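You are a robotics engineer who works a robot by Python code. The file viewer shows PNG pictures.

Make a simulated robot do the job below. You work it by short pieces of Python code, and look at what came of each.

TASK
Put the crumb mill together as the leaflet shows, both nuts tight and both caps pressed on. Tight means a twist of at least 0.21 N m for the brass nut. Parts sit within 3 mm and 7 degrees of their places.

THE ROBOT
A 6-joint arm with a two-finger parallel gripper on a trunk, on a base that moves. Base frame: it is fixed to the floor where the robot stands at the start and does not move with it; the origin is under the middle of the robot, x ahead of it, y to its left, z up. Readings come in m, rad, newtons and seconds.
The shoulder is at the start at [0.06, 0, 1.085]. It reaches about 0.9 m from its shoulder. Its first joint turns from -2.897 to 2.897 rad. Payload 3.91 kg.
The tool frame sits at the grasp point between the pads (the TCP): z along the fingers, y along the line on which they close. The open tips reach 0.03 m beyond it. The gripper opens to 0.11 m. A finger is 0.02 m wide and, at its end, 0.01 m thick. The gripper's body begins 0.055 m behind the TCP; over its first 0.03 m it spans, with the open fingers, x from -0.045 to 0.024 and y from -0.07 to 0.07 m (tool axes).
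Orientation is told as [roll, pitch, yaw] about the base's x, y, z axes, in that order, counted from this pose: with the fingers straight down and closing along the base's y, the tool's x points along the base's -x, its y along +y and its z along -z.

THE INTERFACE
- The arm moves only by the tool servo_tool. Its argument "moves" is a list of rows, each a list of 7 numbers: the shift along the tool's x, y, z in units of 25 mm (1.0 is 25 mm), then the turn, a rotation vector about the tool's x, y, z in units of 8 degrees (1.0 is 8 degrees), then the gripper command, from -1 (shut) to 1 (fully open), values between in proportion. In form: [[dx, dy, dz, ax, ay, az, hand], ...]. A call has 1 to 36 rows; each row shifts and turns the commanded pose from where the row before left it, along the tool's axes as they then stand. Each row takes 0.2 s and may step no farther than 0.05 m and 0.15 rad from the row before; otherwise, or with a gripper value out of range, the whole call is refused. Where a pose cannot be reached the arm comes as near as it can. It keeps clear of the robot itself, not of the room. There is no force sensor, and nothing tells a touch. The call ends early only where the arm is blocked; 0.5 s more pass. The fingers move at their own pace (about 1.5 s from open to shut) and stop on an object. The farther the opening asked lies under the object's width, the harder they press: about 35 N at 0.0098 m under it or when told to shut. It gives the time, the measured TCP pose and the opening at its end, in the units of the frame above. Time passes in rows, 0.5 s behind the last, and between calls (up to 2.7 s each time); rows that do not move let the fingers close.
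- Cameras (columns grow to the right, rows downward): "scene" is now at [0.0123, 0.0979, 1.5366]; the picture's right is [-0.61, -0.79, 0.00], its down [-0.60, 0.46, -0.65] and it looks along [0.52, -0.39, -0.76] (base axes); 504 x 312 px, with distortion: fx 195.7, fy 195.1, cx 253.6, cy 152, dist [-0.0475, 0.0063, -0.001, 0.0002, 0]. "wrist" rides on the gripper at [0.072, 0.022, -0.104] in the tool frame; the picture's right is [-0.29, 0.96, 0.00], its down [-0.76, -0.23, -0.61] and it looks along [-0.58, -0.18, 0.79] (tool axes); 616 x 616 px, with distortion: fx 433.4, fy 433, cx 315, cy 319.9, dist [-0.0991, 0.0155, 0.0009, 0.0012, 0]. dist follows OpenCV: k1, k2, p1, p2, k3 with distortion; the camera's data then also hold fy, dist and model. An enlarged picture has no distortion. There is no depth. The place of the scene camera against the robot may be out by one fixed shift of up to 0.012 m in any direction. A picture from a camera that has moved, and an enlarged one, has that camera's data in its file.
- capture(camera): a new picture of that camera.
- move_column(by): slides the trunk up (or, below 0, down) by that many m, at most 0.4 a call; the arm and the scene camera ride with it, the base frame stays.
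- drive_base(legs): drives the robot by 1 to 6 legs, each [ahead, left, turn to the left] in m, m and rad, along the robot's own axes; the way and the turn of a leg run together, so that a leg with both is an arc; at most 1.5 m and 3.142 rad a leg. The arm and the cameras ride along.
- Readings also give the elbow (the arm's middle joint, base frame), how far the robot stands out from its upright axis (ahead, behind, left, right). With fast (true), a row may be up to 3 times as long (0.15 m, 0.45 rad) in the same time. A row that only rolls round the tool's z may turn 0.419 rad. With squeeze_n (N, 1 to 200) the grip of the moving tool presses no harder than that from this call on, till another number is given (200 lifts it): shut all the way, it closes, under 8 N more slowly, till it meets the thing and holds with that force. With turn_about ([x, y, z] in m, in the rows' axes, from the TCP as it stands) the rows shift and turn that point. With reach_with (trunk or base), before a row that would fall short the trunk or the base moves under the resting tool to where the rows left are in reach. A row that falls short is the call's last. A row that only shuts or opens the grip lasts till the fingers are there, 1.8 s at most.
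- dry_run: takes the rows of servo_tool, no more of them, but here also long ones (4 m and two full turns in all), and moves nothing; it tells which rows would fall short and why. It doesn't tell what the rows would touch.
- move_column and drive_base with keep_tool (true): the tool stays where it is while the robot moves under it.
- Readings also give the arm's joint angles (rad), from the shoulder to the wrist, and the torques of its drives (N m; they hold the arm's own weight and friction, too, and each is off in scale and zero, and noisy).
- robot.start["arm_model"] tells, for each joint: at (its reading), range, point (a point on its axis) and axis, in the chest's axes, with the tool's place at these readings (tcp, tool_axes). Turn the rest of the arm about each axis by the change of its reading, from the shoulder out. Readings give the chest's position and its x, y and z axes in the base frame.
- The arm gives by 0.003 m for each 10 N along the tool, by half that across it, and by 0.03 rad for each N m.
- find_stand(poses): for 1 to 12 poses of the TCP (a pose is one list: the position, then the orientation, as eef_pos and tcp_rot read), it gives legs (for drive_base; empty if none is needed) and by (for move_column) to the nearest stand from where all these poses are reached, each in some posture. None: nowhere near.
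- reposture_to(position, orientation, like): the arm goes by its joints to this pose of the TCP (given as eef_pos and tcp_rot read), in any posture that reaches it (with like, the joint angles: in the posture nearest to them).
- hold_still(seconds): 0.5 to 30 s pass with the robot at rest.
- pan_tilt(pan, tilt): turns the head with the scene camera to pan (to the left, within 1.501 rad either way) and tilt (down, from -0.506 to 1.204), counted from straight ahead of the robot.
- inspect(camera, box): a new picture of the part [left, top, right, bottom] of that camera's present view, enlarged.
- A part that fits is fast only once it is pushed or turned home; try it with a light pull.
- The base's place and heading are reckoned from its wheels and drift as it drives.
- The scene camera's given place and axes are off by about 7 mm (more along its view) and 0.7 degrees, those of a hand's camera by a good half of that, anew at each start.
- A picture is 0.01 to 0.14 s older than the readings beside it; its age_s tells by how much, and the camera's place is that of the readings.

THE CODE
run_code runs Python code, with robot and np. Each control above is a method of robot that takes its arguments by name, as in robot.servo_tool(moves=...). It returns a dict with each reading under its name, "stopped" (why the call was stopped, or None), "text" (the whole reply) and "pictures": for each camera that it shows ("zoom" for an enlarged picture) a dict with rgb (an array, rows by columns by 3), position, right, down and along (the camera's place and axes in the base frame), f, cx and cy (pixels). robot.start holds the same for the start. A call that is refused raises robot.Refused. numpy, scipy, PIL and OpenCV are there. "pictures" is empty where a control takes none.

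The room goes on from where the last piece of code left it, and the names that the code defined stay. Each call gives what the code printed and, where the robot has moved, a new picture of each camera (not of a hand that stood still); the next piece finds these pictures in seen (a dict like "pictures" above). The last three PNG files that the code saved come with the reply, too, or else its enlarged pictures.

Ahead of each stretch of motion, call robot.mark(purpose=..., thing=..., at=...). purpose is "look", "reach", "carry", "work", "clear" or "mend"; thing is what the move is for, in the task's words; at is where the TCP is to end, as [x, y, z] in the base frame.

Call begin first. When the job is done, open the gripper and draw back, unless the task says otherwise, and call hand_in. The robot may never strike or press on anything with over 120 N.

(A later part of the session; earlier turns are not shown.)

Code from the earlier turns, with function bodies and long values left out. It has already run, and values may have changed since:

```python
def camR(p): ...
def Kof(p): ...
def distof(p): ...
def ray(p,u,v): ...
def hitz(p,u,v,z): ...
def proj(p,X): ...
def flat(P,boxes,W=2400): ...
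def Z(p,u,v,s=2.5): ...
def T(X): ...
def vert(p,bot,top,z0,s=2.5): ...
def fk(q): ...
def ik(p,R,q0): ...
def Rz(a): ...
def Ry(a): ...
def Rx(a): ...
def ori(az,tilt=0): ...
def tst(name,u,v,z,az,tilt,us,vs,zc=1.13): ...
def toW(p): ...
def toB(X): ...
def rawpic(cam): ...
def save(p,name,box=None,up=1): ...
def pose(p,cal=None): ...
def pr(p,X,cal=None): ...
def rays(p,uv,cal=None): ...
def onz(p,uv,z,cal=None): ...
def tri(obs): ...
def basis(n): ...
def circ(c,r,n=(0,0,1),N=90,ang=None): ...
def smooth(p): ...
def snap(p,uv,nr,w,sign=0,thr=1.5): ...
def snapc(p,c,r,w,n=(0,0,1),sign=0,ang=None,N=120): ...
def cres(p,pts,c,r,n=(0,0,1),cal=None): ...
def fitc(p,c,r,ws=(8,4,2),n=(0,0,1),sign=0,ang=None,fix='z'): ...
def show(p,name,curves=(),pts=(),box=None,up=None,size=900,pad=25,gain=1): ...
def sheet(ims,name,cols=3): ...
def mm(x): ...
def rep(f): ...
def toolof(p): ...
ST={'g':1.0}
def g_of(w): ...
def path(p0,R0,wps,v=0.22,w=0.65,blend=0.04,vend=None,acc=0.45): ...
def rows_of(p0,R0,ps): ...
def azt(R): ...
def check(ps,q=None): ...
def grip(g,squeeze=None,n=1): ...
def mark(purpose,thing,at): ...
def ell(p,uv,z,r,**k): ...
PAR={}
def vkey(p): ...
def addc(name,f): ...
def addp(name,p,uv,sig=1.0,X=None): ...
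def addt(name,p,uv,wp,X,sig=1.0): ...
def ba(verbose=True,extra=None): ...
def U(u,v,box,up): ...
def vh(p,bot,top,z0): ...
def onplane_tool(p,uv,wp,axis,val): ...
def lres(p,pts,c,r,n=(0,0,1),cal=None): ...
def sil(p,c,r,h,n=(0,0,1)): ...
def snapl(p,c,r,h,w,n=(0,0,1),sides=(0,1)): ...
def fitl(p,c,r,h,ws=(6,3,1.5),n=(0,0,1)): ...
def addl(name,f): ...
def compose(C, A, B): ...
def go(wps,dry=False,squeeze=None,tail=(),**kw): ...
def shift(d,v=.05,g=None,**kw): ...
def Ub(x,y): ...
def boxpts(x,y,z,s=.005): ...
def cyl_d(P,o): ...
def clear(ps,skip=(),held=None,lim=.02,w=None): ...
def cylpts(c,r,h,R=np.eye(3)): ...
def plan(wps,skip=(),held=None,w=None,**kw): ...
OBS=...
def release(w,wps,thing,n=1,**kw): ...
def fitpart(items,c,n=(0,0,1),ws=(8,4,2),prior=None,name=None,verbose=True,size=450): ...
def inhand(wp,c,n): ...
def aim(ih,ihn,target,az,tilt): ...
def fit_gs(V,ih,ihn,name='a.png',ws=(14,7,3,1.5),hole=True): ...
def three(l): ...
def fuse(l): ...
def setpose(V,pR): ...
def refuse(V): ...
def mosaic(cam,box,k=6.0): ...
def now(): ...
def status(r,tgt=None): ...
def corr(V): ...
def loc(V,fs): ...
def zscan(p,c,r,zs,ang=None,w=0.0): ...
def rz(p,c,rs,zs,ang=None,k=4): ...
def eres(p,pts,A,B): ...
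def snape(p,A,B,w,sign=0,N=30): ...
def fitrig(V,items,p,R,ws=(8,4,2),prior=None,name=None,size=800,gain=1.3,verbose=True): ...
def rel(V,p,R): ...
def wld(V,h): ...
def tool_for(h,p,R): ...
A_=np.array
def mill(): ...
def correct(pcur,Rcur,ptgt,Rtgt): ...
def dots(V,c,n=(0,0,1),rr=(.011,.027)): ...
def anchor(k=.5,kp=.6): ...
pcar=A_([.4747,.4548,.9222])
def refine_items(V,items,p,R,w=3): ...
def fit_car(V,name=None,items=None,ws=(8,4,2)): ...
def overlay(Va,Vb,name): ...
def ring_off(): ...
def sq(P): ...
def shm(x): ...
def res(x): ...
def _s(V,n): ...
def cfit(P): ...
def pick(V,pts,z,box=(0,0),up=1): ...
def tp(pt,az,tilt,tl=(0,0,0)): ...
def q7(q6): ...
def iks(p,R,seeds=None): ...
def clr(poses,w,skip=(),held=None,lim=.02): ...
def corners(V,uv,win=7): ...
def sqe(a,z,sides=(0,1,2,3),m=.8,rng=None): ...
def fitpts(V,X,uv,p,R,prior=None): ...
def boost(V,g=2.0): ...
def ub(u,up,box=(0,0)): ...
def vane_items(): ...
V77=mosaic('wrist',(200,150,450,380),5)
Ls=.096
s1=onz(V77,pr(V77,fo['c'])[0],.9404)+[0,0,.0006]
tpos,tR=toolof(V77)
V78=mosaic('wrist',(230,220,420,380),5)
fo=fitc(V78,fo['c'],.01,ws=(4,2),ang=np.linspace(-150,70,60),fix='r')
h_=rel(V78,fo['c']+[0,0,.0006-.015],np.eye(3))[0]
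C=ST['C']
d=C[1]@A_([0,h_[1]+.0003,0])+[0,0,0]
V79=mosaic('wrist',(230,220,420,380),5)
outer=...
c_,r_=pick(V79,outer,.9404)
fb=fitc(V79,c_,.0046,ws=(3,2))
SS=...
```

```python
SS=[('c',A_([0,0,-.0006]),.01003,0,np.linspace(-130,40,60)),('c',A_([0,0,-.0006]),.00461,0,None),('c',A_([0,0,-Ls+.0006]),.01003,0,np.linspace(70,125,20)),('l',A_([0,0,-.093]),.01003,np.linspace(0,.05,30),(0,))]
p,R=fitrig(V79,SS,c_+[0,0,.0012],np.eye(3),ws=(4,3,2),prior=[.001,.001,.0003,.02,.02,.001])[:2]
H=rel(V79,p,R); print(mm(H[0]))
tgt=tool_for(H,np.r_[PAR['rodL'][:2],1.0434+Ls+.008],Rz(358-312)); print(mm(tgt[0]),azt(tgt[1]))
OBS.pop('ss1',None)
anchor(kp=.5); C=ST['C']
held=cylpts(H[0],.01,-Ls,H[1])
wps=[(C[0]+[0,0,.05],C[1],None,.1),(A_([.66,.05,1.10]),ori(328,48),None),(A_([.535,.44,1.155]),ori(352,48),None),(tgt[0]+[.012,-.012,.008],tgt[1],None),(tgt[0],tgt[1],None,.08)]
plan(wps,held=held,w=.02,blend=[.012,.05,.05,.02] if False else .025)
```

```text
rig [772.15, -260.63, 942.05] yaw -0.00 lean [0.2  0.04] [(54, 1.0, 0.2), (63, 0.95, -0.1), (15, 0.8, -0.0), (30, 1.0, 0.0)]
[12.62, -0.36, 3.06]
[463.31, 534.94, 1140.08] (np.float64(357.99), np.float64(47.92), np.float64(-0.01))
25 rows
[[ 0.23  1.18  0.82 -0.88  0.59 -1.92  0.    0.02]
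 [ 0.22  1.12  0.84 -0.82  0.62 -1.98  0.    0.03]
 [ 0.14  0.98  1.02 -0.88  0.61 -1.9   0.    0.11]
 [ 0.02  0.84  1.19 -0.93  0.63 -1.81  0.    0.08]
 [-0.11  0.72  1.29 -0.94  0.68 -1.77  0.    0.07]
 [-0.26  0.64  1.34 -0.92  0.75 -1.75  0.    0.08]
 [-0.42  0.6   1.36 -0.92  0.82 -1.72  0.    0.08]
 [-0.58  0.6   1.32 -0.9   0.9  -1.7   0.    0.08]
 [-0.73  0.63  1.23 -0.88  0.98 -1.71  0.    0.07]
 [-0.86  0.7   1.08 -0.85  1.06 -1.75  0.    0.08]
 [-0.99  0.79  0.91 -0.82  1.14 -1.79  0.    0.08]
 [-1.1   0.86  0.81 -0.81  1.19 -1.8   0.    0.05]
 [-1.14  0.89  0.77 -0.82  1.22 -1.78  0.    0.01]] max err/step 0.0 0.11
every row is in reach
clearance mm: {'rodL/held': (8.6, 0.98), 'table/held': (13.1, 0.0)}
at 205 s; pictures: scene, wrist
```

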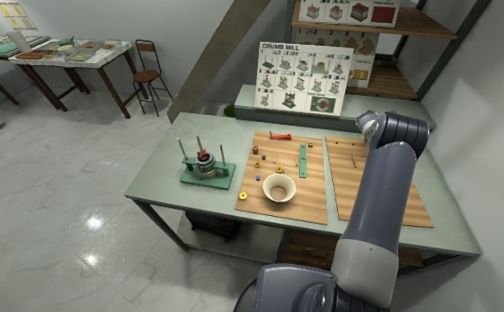

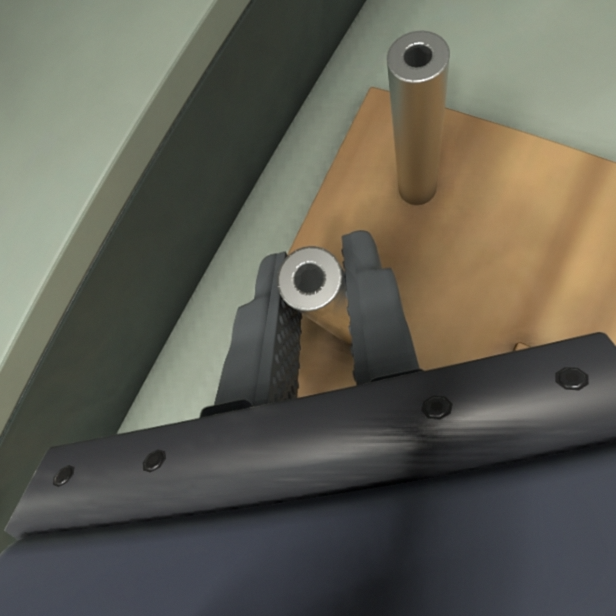

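```python
wps[0]=(C[0]+[0,0,.062],C[1],None,.1)
mark('carry','steel spacer',tgt[0]-[0,0,.129])
go(wps,blend=.025)
V80=mosaic('wrist',(230,220,420,380),5); V80b=mosaic('wrist',(280,130,616,400),3); M80=mosaic('scene',(160,80,245,200),6)
overlay(V79,V80,'a.png'); save(V80b,'b.png',up=1.4); save(M80,'c.png',up=1.5)
```

```text
t=211.0 stop=None tcp=[464.21, 533.44, 1139.86] az/tilt/roll=[357.88, 47.88, 0.11] open=19.4 meas-cmd=[0.91, -1.5, -0.22] [-0.12, 0.04, -0.11]
   q [-1.134, 0.881, 0.784, -0.819, 1.213, -1.775] tau [1.31, -21.17, -10.99, -0.95, -0.35, -0.03] chest z 1.0848
at 211 s; pictures: scene, wrist, a.png, b.png, c.png
```

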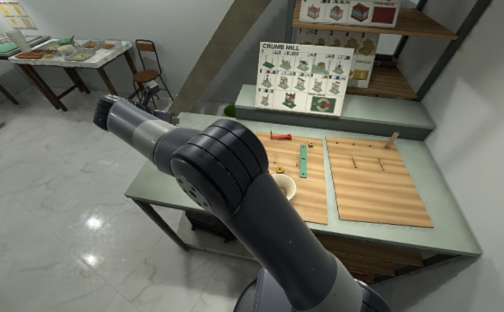

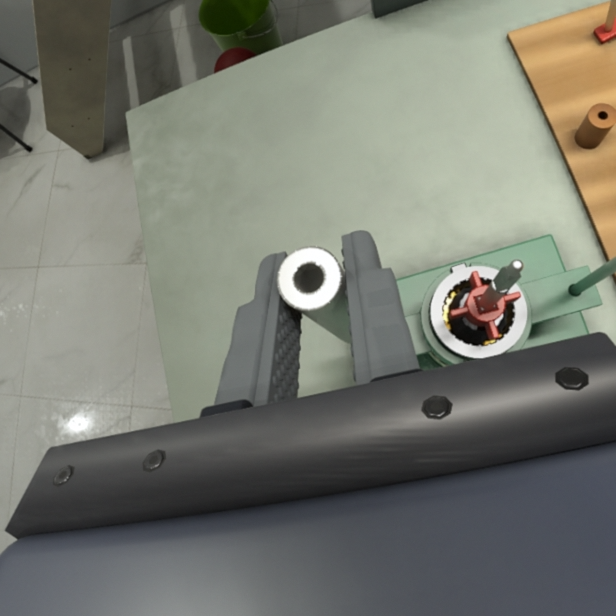

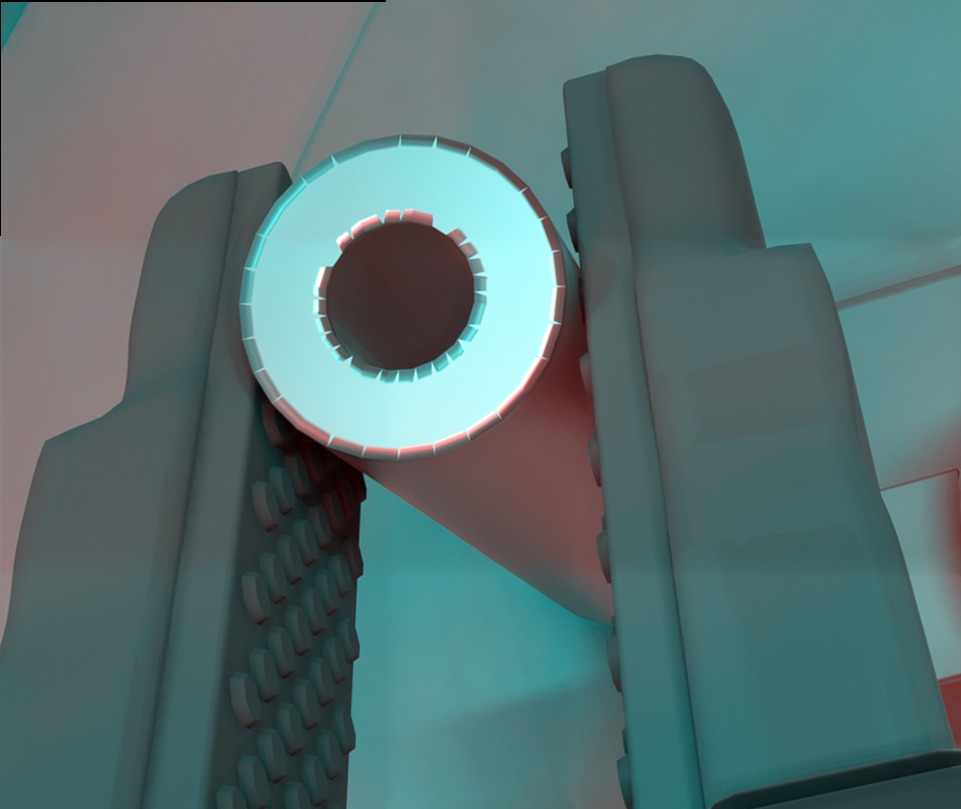

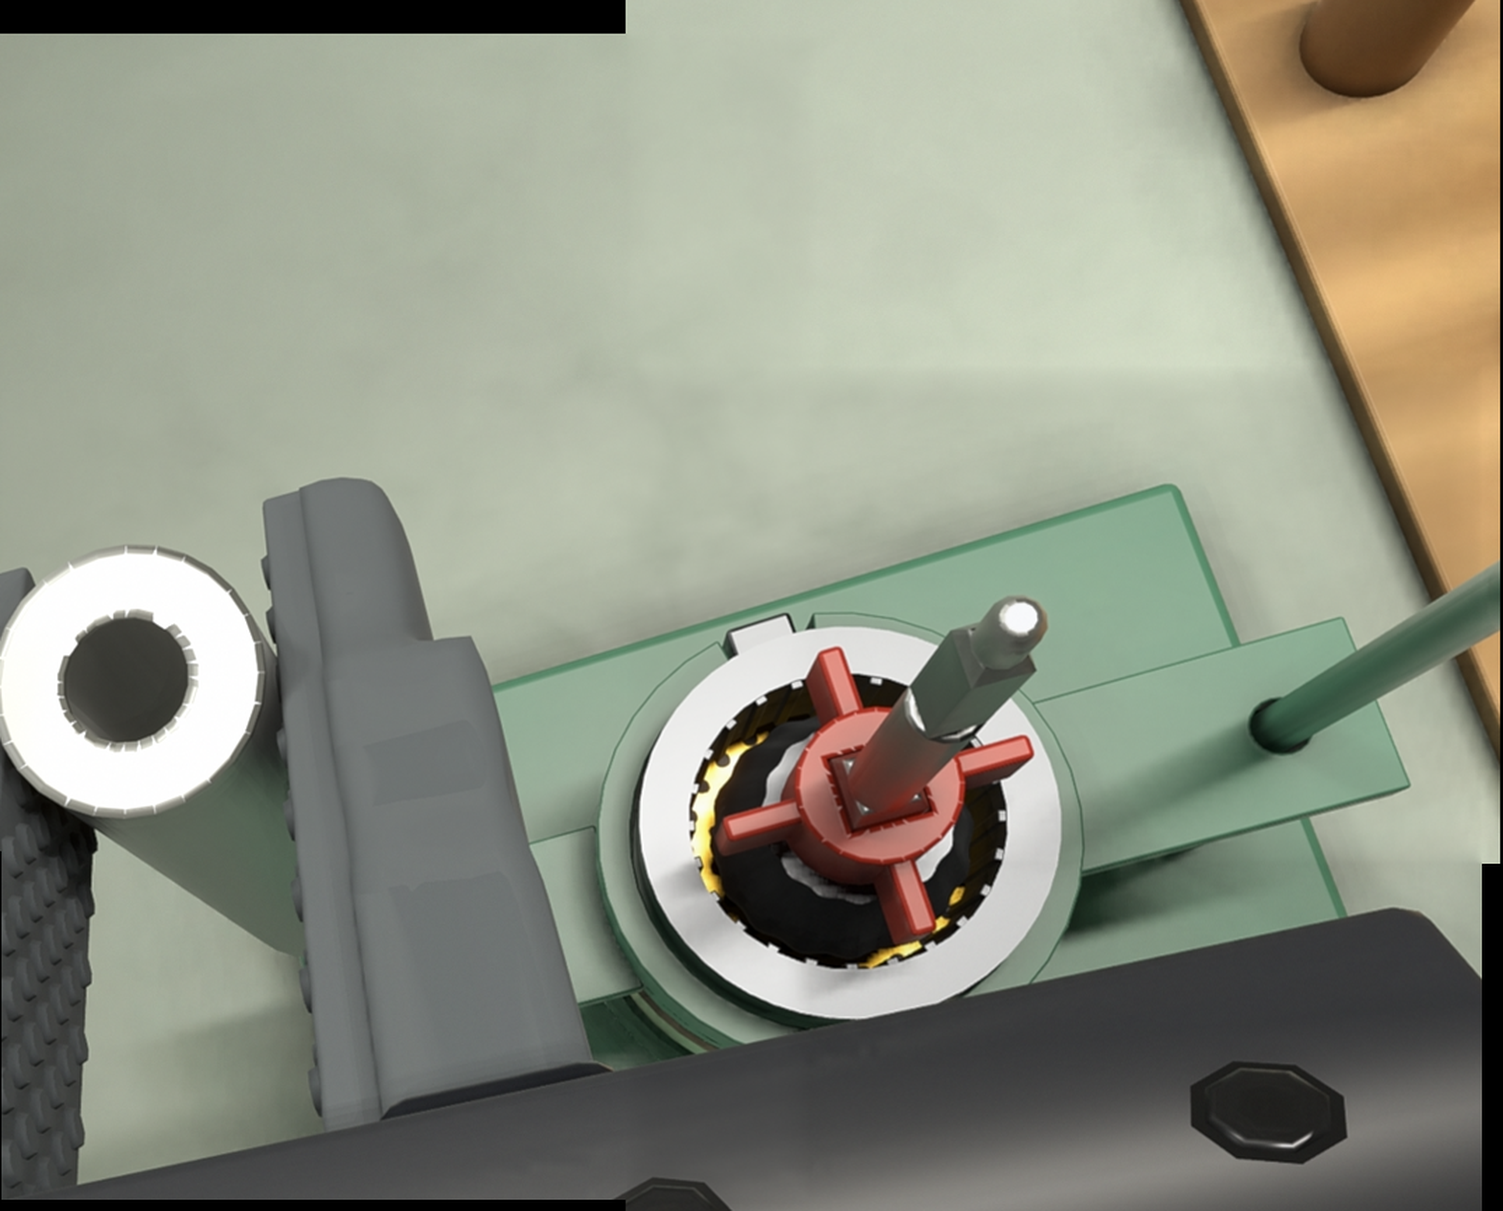

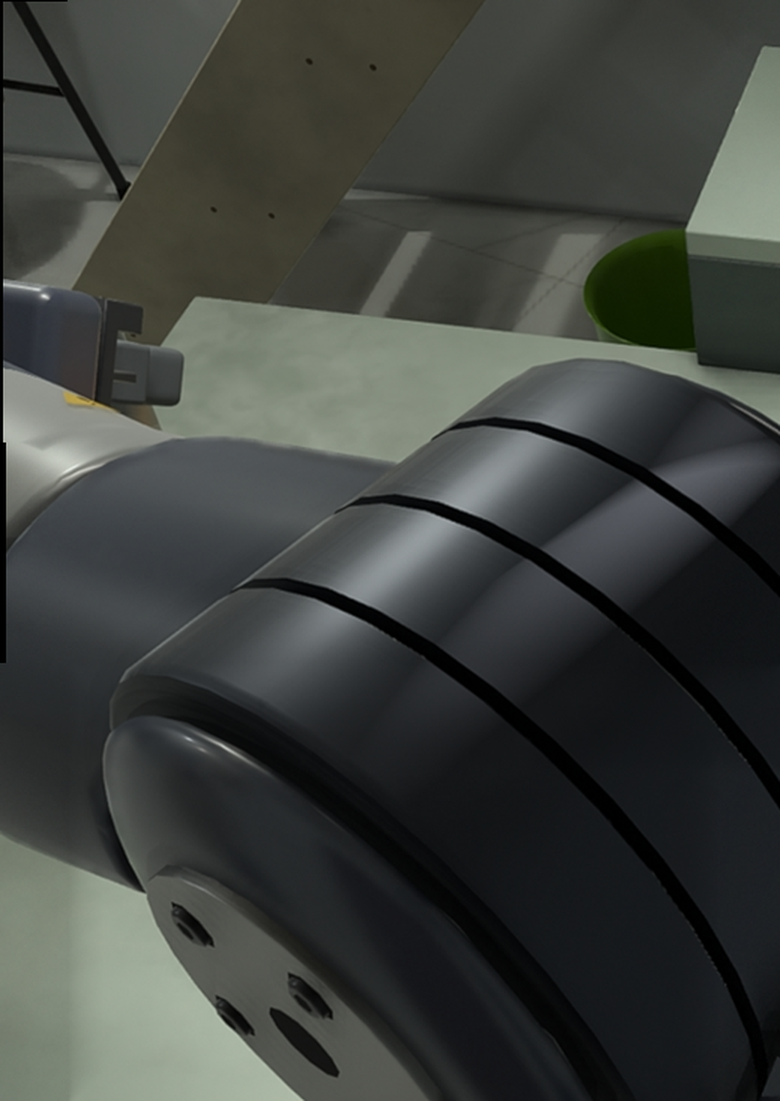

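```python
Rm=Rz(.39)
def toM(X): return Rm.T@(A_(X)-pcar)
print(mm(pcar))
LM={'ring':('c',toM([.4752,.4551,.9538]),.03305,0,None),
 'rodR':('l',toM(np.r_[PAR['rodR'][:2],.93]),.00394,np.linspace(0,.06,30),(0,1)),
 'rodL':('l',toM(np.r_[PAR['rodL'][:2],.93]),.00394,np.linspace(0,.06,30),(0,1)),
 'tipR':('c',toM(PAR['tipR'][:3]),.00298,0,None),'tipL':('c',toM(PAR['tipL'][:3]),.00298,0,None),
 'eRn':('e',A_([-.01579,-.094,0]),A_([-.01579,-.042,0]),0),'eRf':('e',A_([.01579,-.094,0]),A_([.01579,-.045,0]),0),
 'eRe':('e',A_([-.014,-.09586,0]),A_([.014,-.09586,0]),0),
 'eLn':('e',A_([-.01579,.094,0]),A_([-.01579,.042,0]),0),'eLf':('e',A_([.01579,.094,0]),A_([.01579,.045,0]),0),
 'eLe':('e',A_([-.014,.09586,0]),A_([.014,.09586,0]),0),
 'car':('c',A_([0,0,.0176]),.03985,0,np.r_[np.linspace(20,160,40),np.linspace(230,320,30)])}
def fmill(V,names,ws=(10,6,3,2),name=None,ang=.004):
    p,R=fitrig(V,[LM[n] if isinstance(n,str) else n for n in names],pcar,Rm,ws=ws,prior=[.002]*3+[ang]*3,name=name,size=1100)[:2]
    f=lambda X:p+R@toM(X)
    print(' rodL',mm(f(PAR['tipL'][:3])),'rodR',mm(f(PAR['tipR'][:3])))
    return f,R@Rm.T
fm,Dm=fmill(V80b,['ring','rodR','eRn','eRf','eRe','car'],name='a.png')
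fm,Dm=fmill(V80b,['ring','rodR','eRn','eRf','eRe','car'],ang=.001)
print('shaft tip',mm(onz(V80b,ub((1017,616),1.4),1.0733)))
p,R=wld(V80,H); print('top',mm(p),'foot',mm(p-R[:,2]*Ls))
```

```text
[474.7, 454.8, 922.2]
rig [476.77, 453.72, 922.29] yaw 0.34 lean [ 0.06 -0.16] [(68, 0.97, 0.2), (60, 1.0, -0.1), (25, 0.04, -1.9), (30, 0.7, 0.2), (22, 0.95, 0.1), (53, 0.66, -0.4)]
 rodL [476.32, 533.51, 1043.69] rodR [477.71, 373.45, 1043.25]
rig [476.82, 453.66, 922.02] yaw 0.35 lean [ 0.   -0.05] [(68, 0.97, 0.3), (60, 1.0, -0.1), (30, 0.03, -1.8), (30, 0.7, 0.3), (22, 0.95, 0.2), (54, 0.65, -0.3)]
 rodL [476.24, 533.68, 1043.26] rodR [477.63, 373.61, 1043.13]
shaft tip [477.29, 453.8, 1073.3]
top [474.95, 533.42, 1147.17] foot [474.89, 533.21, 1051.17]
at 211 s; pictures: a.png
```

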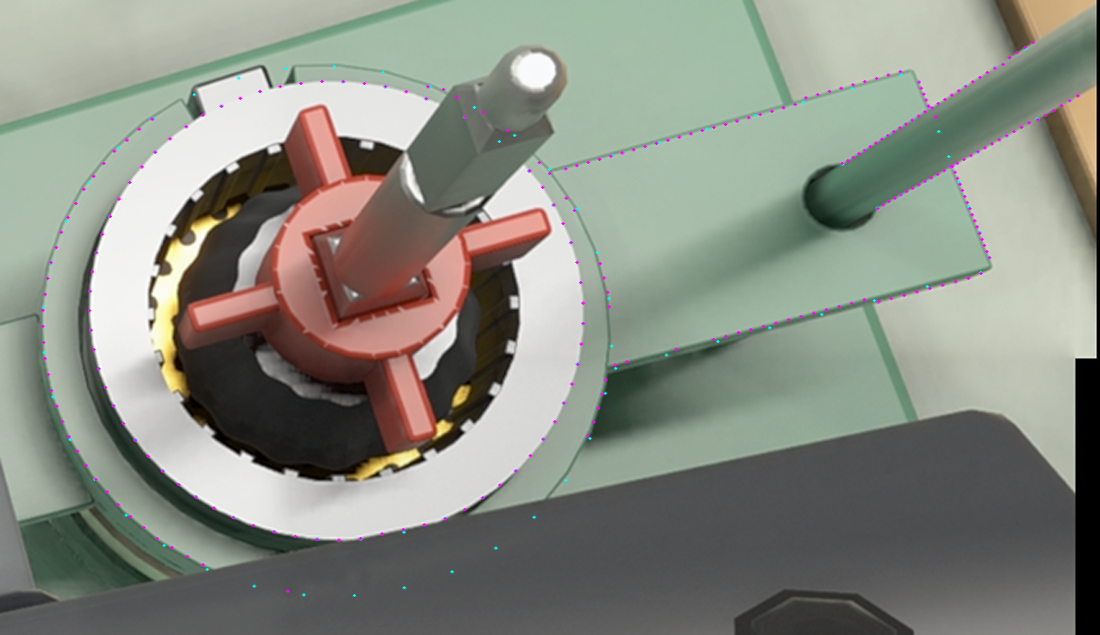

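```python
C=ST['C']; d=A_([.0014,.0004,0])
go([(C[0]+d+[0,0,-.004],C[1],None,.02),(C[0]+d+[0,0,-.019],C[1],None,.02)],blend=.002)
V81=mosaic('wrist',(230,220,420,380),5); overlay(V80,V81,'a.png')
```

```text
t=212.3 stop=None tcp=[465.24, 534.12, 1121.01] az/tilt/roll=[357.93, 47.83, 0.09] open=19.4 meas-cmd=[0.53, -1.22, -0.07] [-0.1, 0.09, -0.05]
   q [-1.133, 0.897, 0.812, -0.829, 1.182, -1.742] tau [0.35, -21.49, -10.16, -1.2, -0.26, 0.07] chest z 1.0848
at 212 s; pictures: scene, wrist, a.png
```

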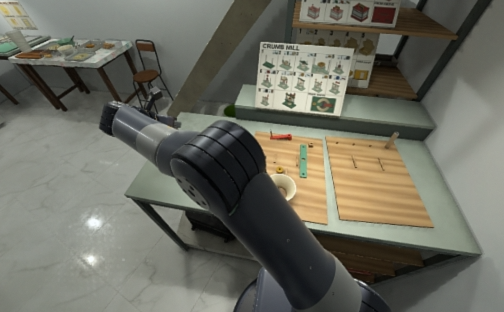

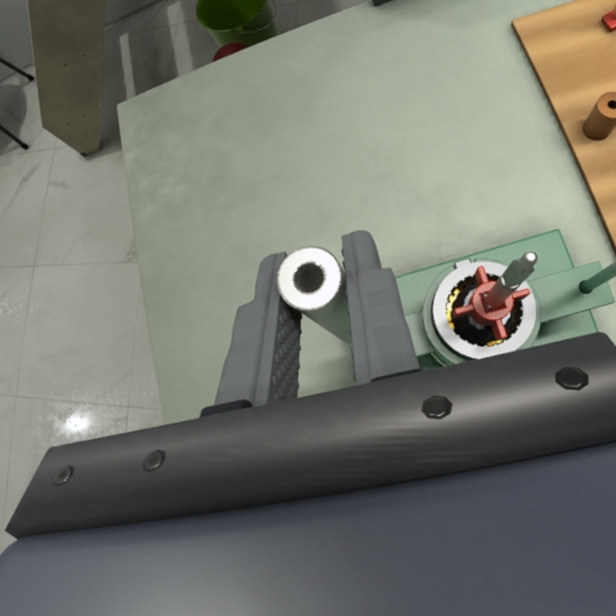

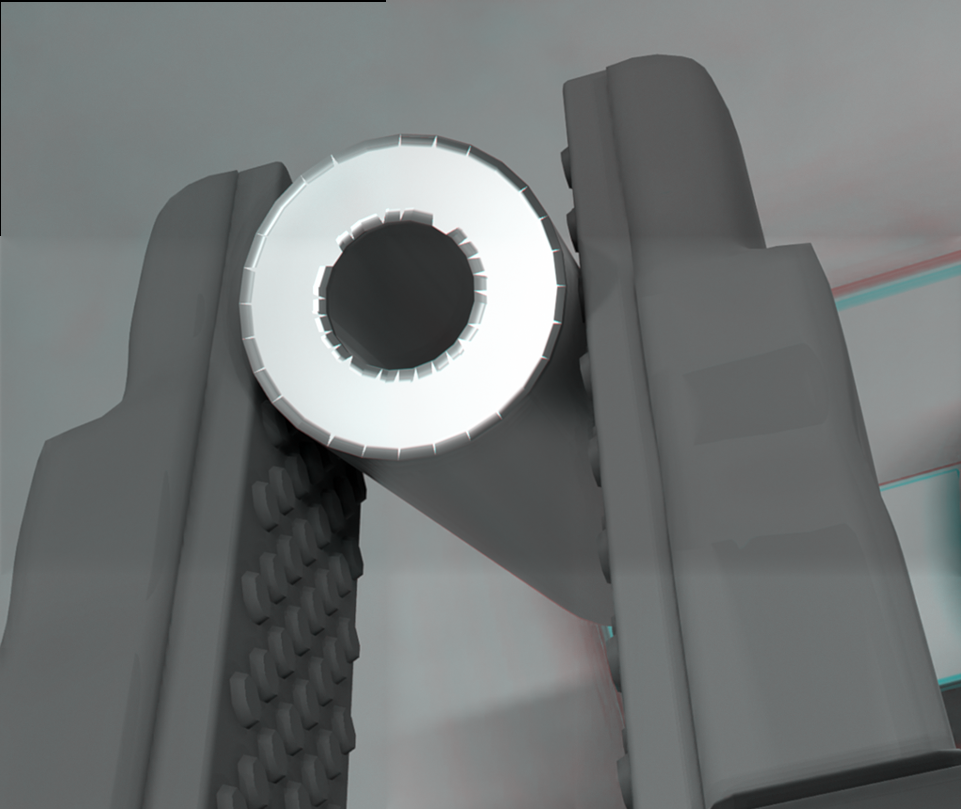

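```python
C=ST['C']
wps=[(C[0]+[0,0,-.095],C[1],None,.07),(C[0]+[0,0,-.109],C[1],None,.03)]
clear(path(*C,wps,blend=.003),w=.02)
go(wps,blend=.003)
V82=mosaic('wrist',(230,200,420,380),5); overlay(V81,V82,'a.png'); save(V82,'b.png')
```

```text
clearance mm: {'rodL/finger': (5.9, 0.5)}
t=214.7 stop=None tcp=[464.87, 534.7, 1012.53] az/tilt/roll=[357.93, 47.99, -0.09] open=19.1 meas-cmd=[0.16, -0.64, 0.45] [0.08, -0.08, -0.06]
   q [-1.134, 1.012, 0.935, -0.925, 1.026, -1.532] tau [2.54, -21.51, -9.78, -1.19, 0.19, -0.02] chest z 1.0848
at 215 s; pictures: scene, wrist, a.png, b.png
```

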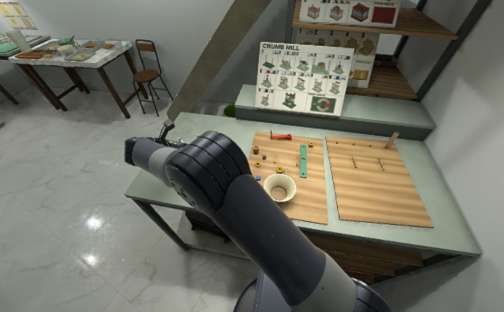

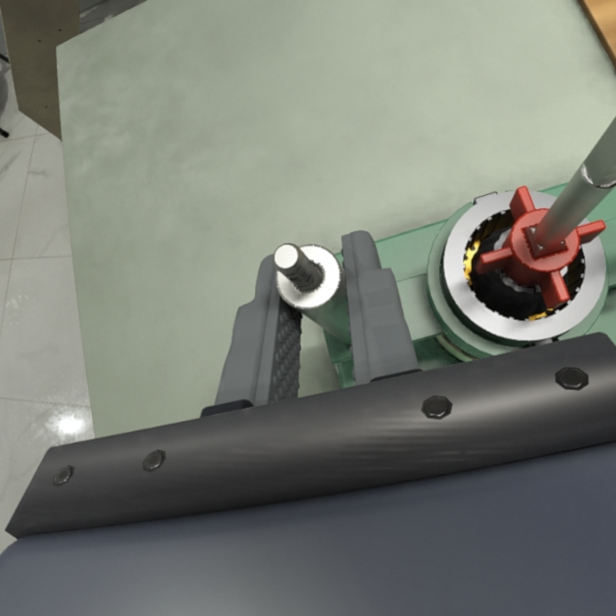

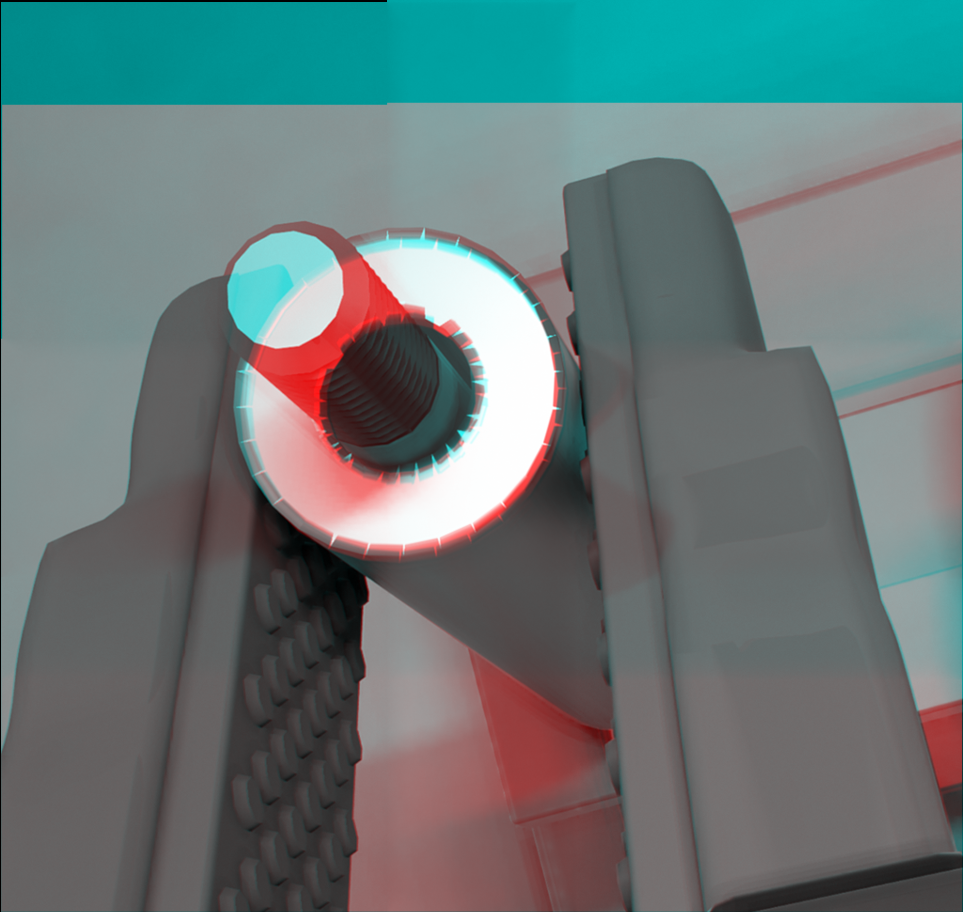

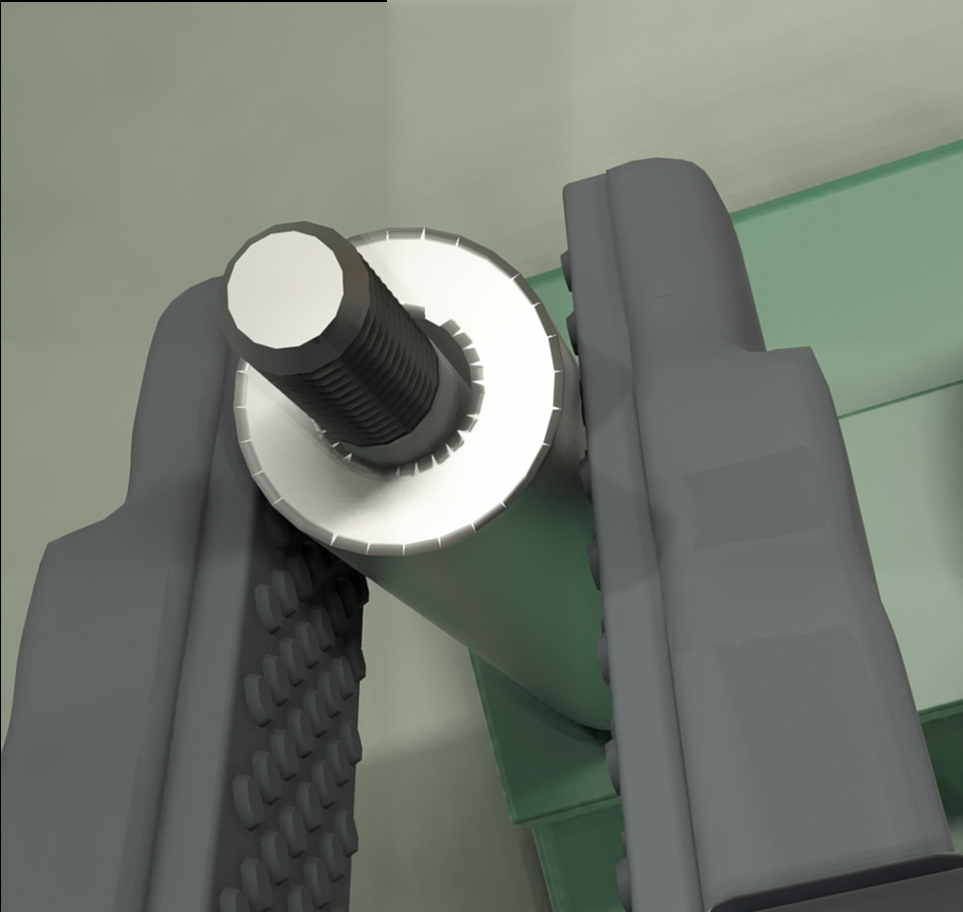

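```python
OBS['ssL']=(.4741,.5349,.01,0,1.0185)
C=ST['C']; back=C[0]-C[1][:,2]*.07+[0,0,.012]
release(.034,[(back,C[1],g_of(.036),.15)],'steel spacer')
V83=mosaic('wrist',(220,60,616,340),3); save(V83,'a.png',up=1.2)
S2=A_([.7786,-.3412,.941])
pg,Rg=tp(S2-[0,0,.015],312,48,(0,0,.014))
anchor(kp=.5)
wps=[(A_([.40,.42,1.10]),ori(352,48),g_of(.038)),(A_([.50,.10,1.07]),ori(333,48),None),(pg-Rg[:,2]*.07,Rg,None),(pg-Rg[:,2]*.02,Rg,None,.08)]
plan(wps,blend=.05)
```

```text
t=216.8 stop=None tcp=[413.01, 536.24, 1071.37] az/tilt/roll=[358.1, 47.93, 0.01] open=35.8 meas-cmd=[0.22, -0.92, 0.38] [-0.02, -0.01, 0.11]
   q [-1.216, 0.888, 0.983, -0.89, 1.134, -1.55] tau [0.84, -20.08, -9.55, -0.96, -0.06, 0.04] chest z 1.0848
27 rows
[[-1.21  0.86  1.02 -0.89  1.13 -1.53  0.    0.04]
 [-1.19  0.7   1.25 -0.92  1.11 -1.45  0.    0.14]
 [-1.11  0.55  1.48 -0.95  1.07 -1.38  0.    0.1 ]
 [-0.97  0.46  1.65 -1.    0.98 -1.34  0.    0.08]
 [-0.8   0.39  1.77 -1.06  0.89 -1.32  0.    0.09]
 [-0.6   0.36  1.85 -1.12  0.79 -1.33  0.    0.1 ]
 [-0.39  0.39  1.85 -1.19  0.67 -1.35  0.    0.11]
 [-0.19  0.49  1.77 -1.25  0.57 -1.38  0.    0.1 ]
 [-0.02  0.61  1.64 -1.25  0.5  -1.46  0.    0.08]
 [ 0.12  0.74  1.46 -1.16  0.46 -1.6   0.    0.1 ]
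 [ 0.23  0.9   1.21 -1.01  0.47 -1.8   0.    0.13]
 [ 0.3   1.06  0.94 -0.84  0.53 -2.    0.    0.12]
 [ 0.32  1.15  0.82 -0.78  0.54 -2.07  0.    0.06]
 [ 0.34  1.23  0.72 -0.74  0.55 -2.13  0.    0.04]] max err/step 0.0 0.15
every row is in reach
clearance mm: {'ss2/finger': (9.0, 0.99)}
at 217 s; pictures: scene, wrist, a.png
```

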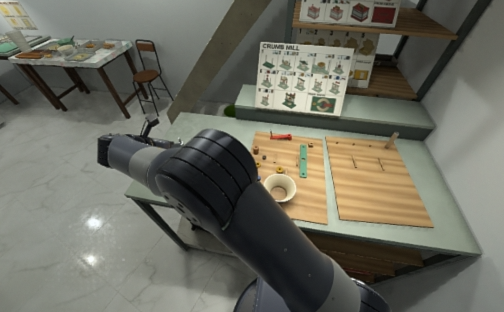

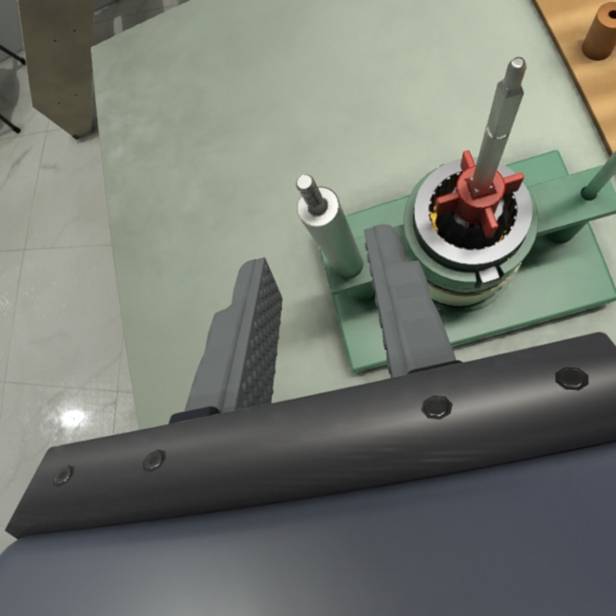

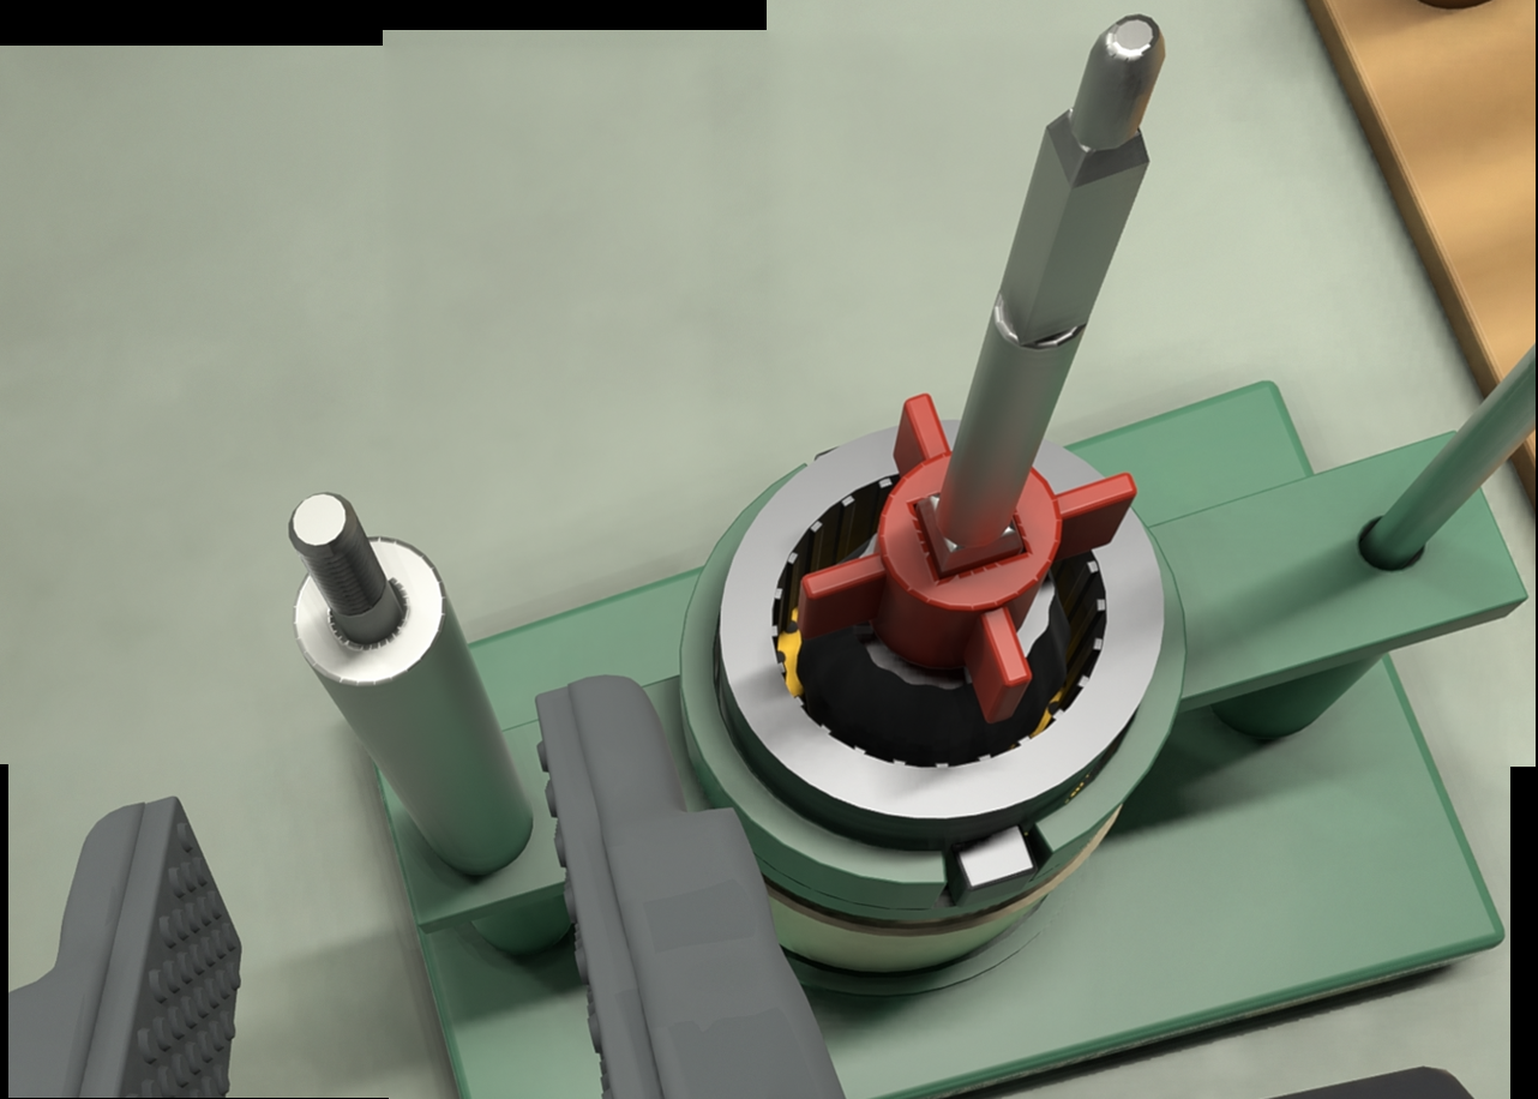

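```python
mark('reach','steel spacer',pg)
go(wps,blend=.05)
V84=mosaic('wrist',(230,170,420,360),5); save(V84,'a.png')
M84=mosaic('scene',(165,115,245,200),6); save(M84,'b.png',up=2)
```

```text
t=223.3 stop=None tcp=[759.55, -322.91, 947.84] az/tilt/roll=[311.85, 48.1, -0.08] open=37.8 meas-cmd=[-2.15, -0.49, -0.91] [-0.02, -0.13, -0.15]
   q [0.337, 1.216, 0.738, -0.764, 0.545, -2.101] tau [0.85, -24.05, -9.96, -0.44, -0.48, -0.03] chest z 1.0834
at 223 s; pictures: scene, wrist, a.png, b.png
```

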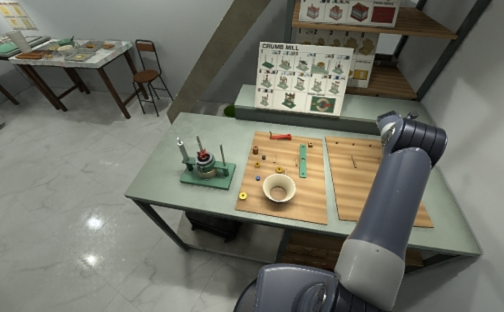

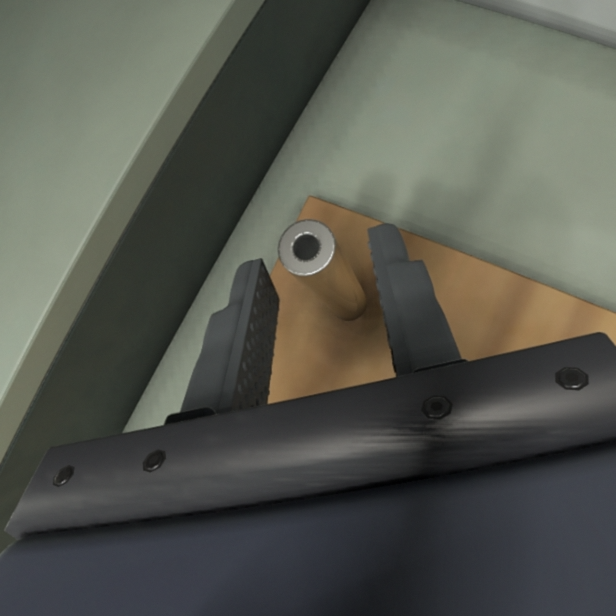

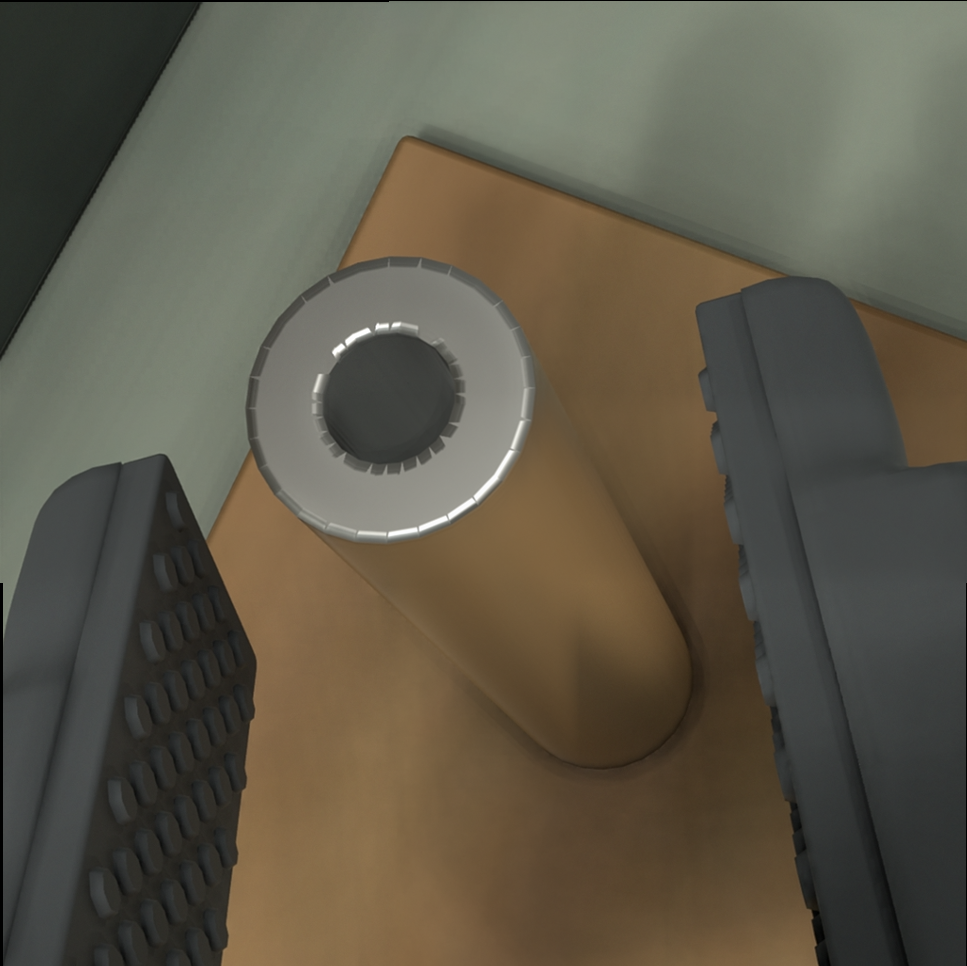

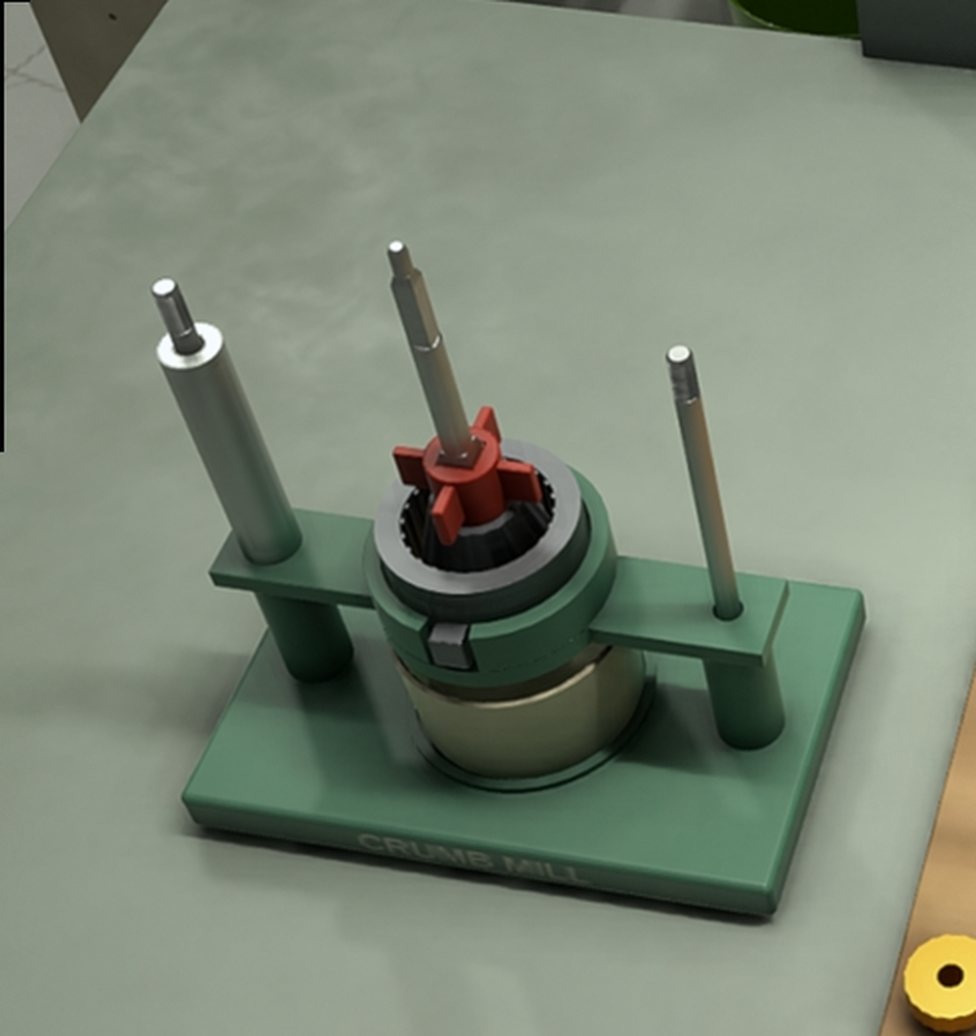

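```python
print('tipL',mm(onz(M84,ub((164.5,287.5),2),1.04338)),'tipR',mm(onz(M84,ub((679.5,354),2),1.04338)))
SS2=[('c',A_([0,0,-.0006]),.01003,0,np.linspace(-130,40,60)),('c',A_([0,0,-.0006]),.00461,0,None),('c',A_([0,0,-Ls+.0006]),.01003,0,np.linspace(70,200,40)),('l',A_([0,0,-.093]),.01003,np.linspace(0,.06,30),(0,1))]
p,R=fitrig(V84,SS2,onz(V84,(389,399),.9406)+[0,0,.0006],np.eye(3),ws=(4,3,2),prior=[.001,.001,.0008,.004,.004,.001],name='a.png')[:2]
tpos,tR=toolof(V84)
d=p-[0,0,.0155]-tR@A_([0,-.0003,.014])-tpos; print(mm(d))
C=ST['C']
go([(C[0]+d*[.6,.6,.6]+tR[:,1]*(d@tR[:,1])*.4,C[1],g_of(.034),.05),(C[0]+d,C[1],g_of(.03),.05)],blend=.004)
V85=mosaic('wrist',(230,220,420,380),5)
save(V85,'b.png')
```

```text
tipL [473.78, 534.5, 1043.38] tipR [475.47, 374.53, 1043.38]
rig [778.0, -341.05, 941.9] yaw 0.00 lean [ 0.11 -0.  ] [(60, 0.97, 0.1), (60, 0.97, -0.2), (26, 1.0, -0.0), (60, 0.82, -0.1)]
[11.26, -10.58, -12.09]
t=224.4 stop=None tcp=[771.45, -333.33, 934.75] az/tilt/roll=[311.86, 47.99, 0.09] open=29.7 meas-cmd=[-1.51, -0.33, -1.91] [-0.05, 0.08, -0.14]
   q [0.346, 1.286, 0.632, -0.716, 0.569, -2.164] tau [0.78, -25.09, -9.89, -0.63, -0.68, 0.05] chest z 1.0834
at 224 s; pictures: scene, wrist, a.png, b.png
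```

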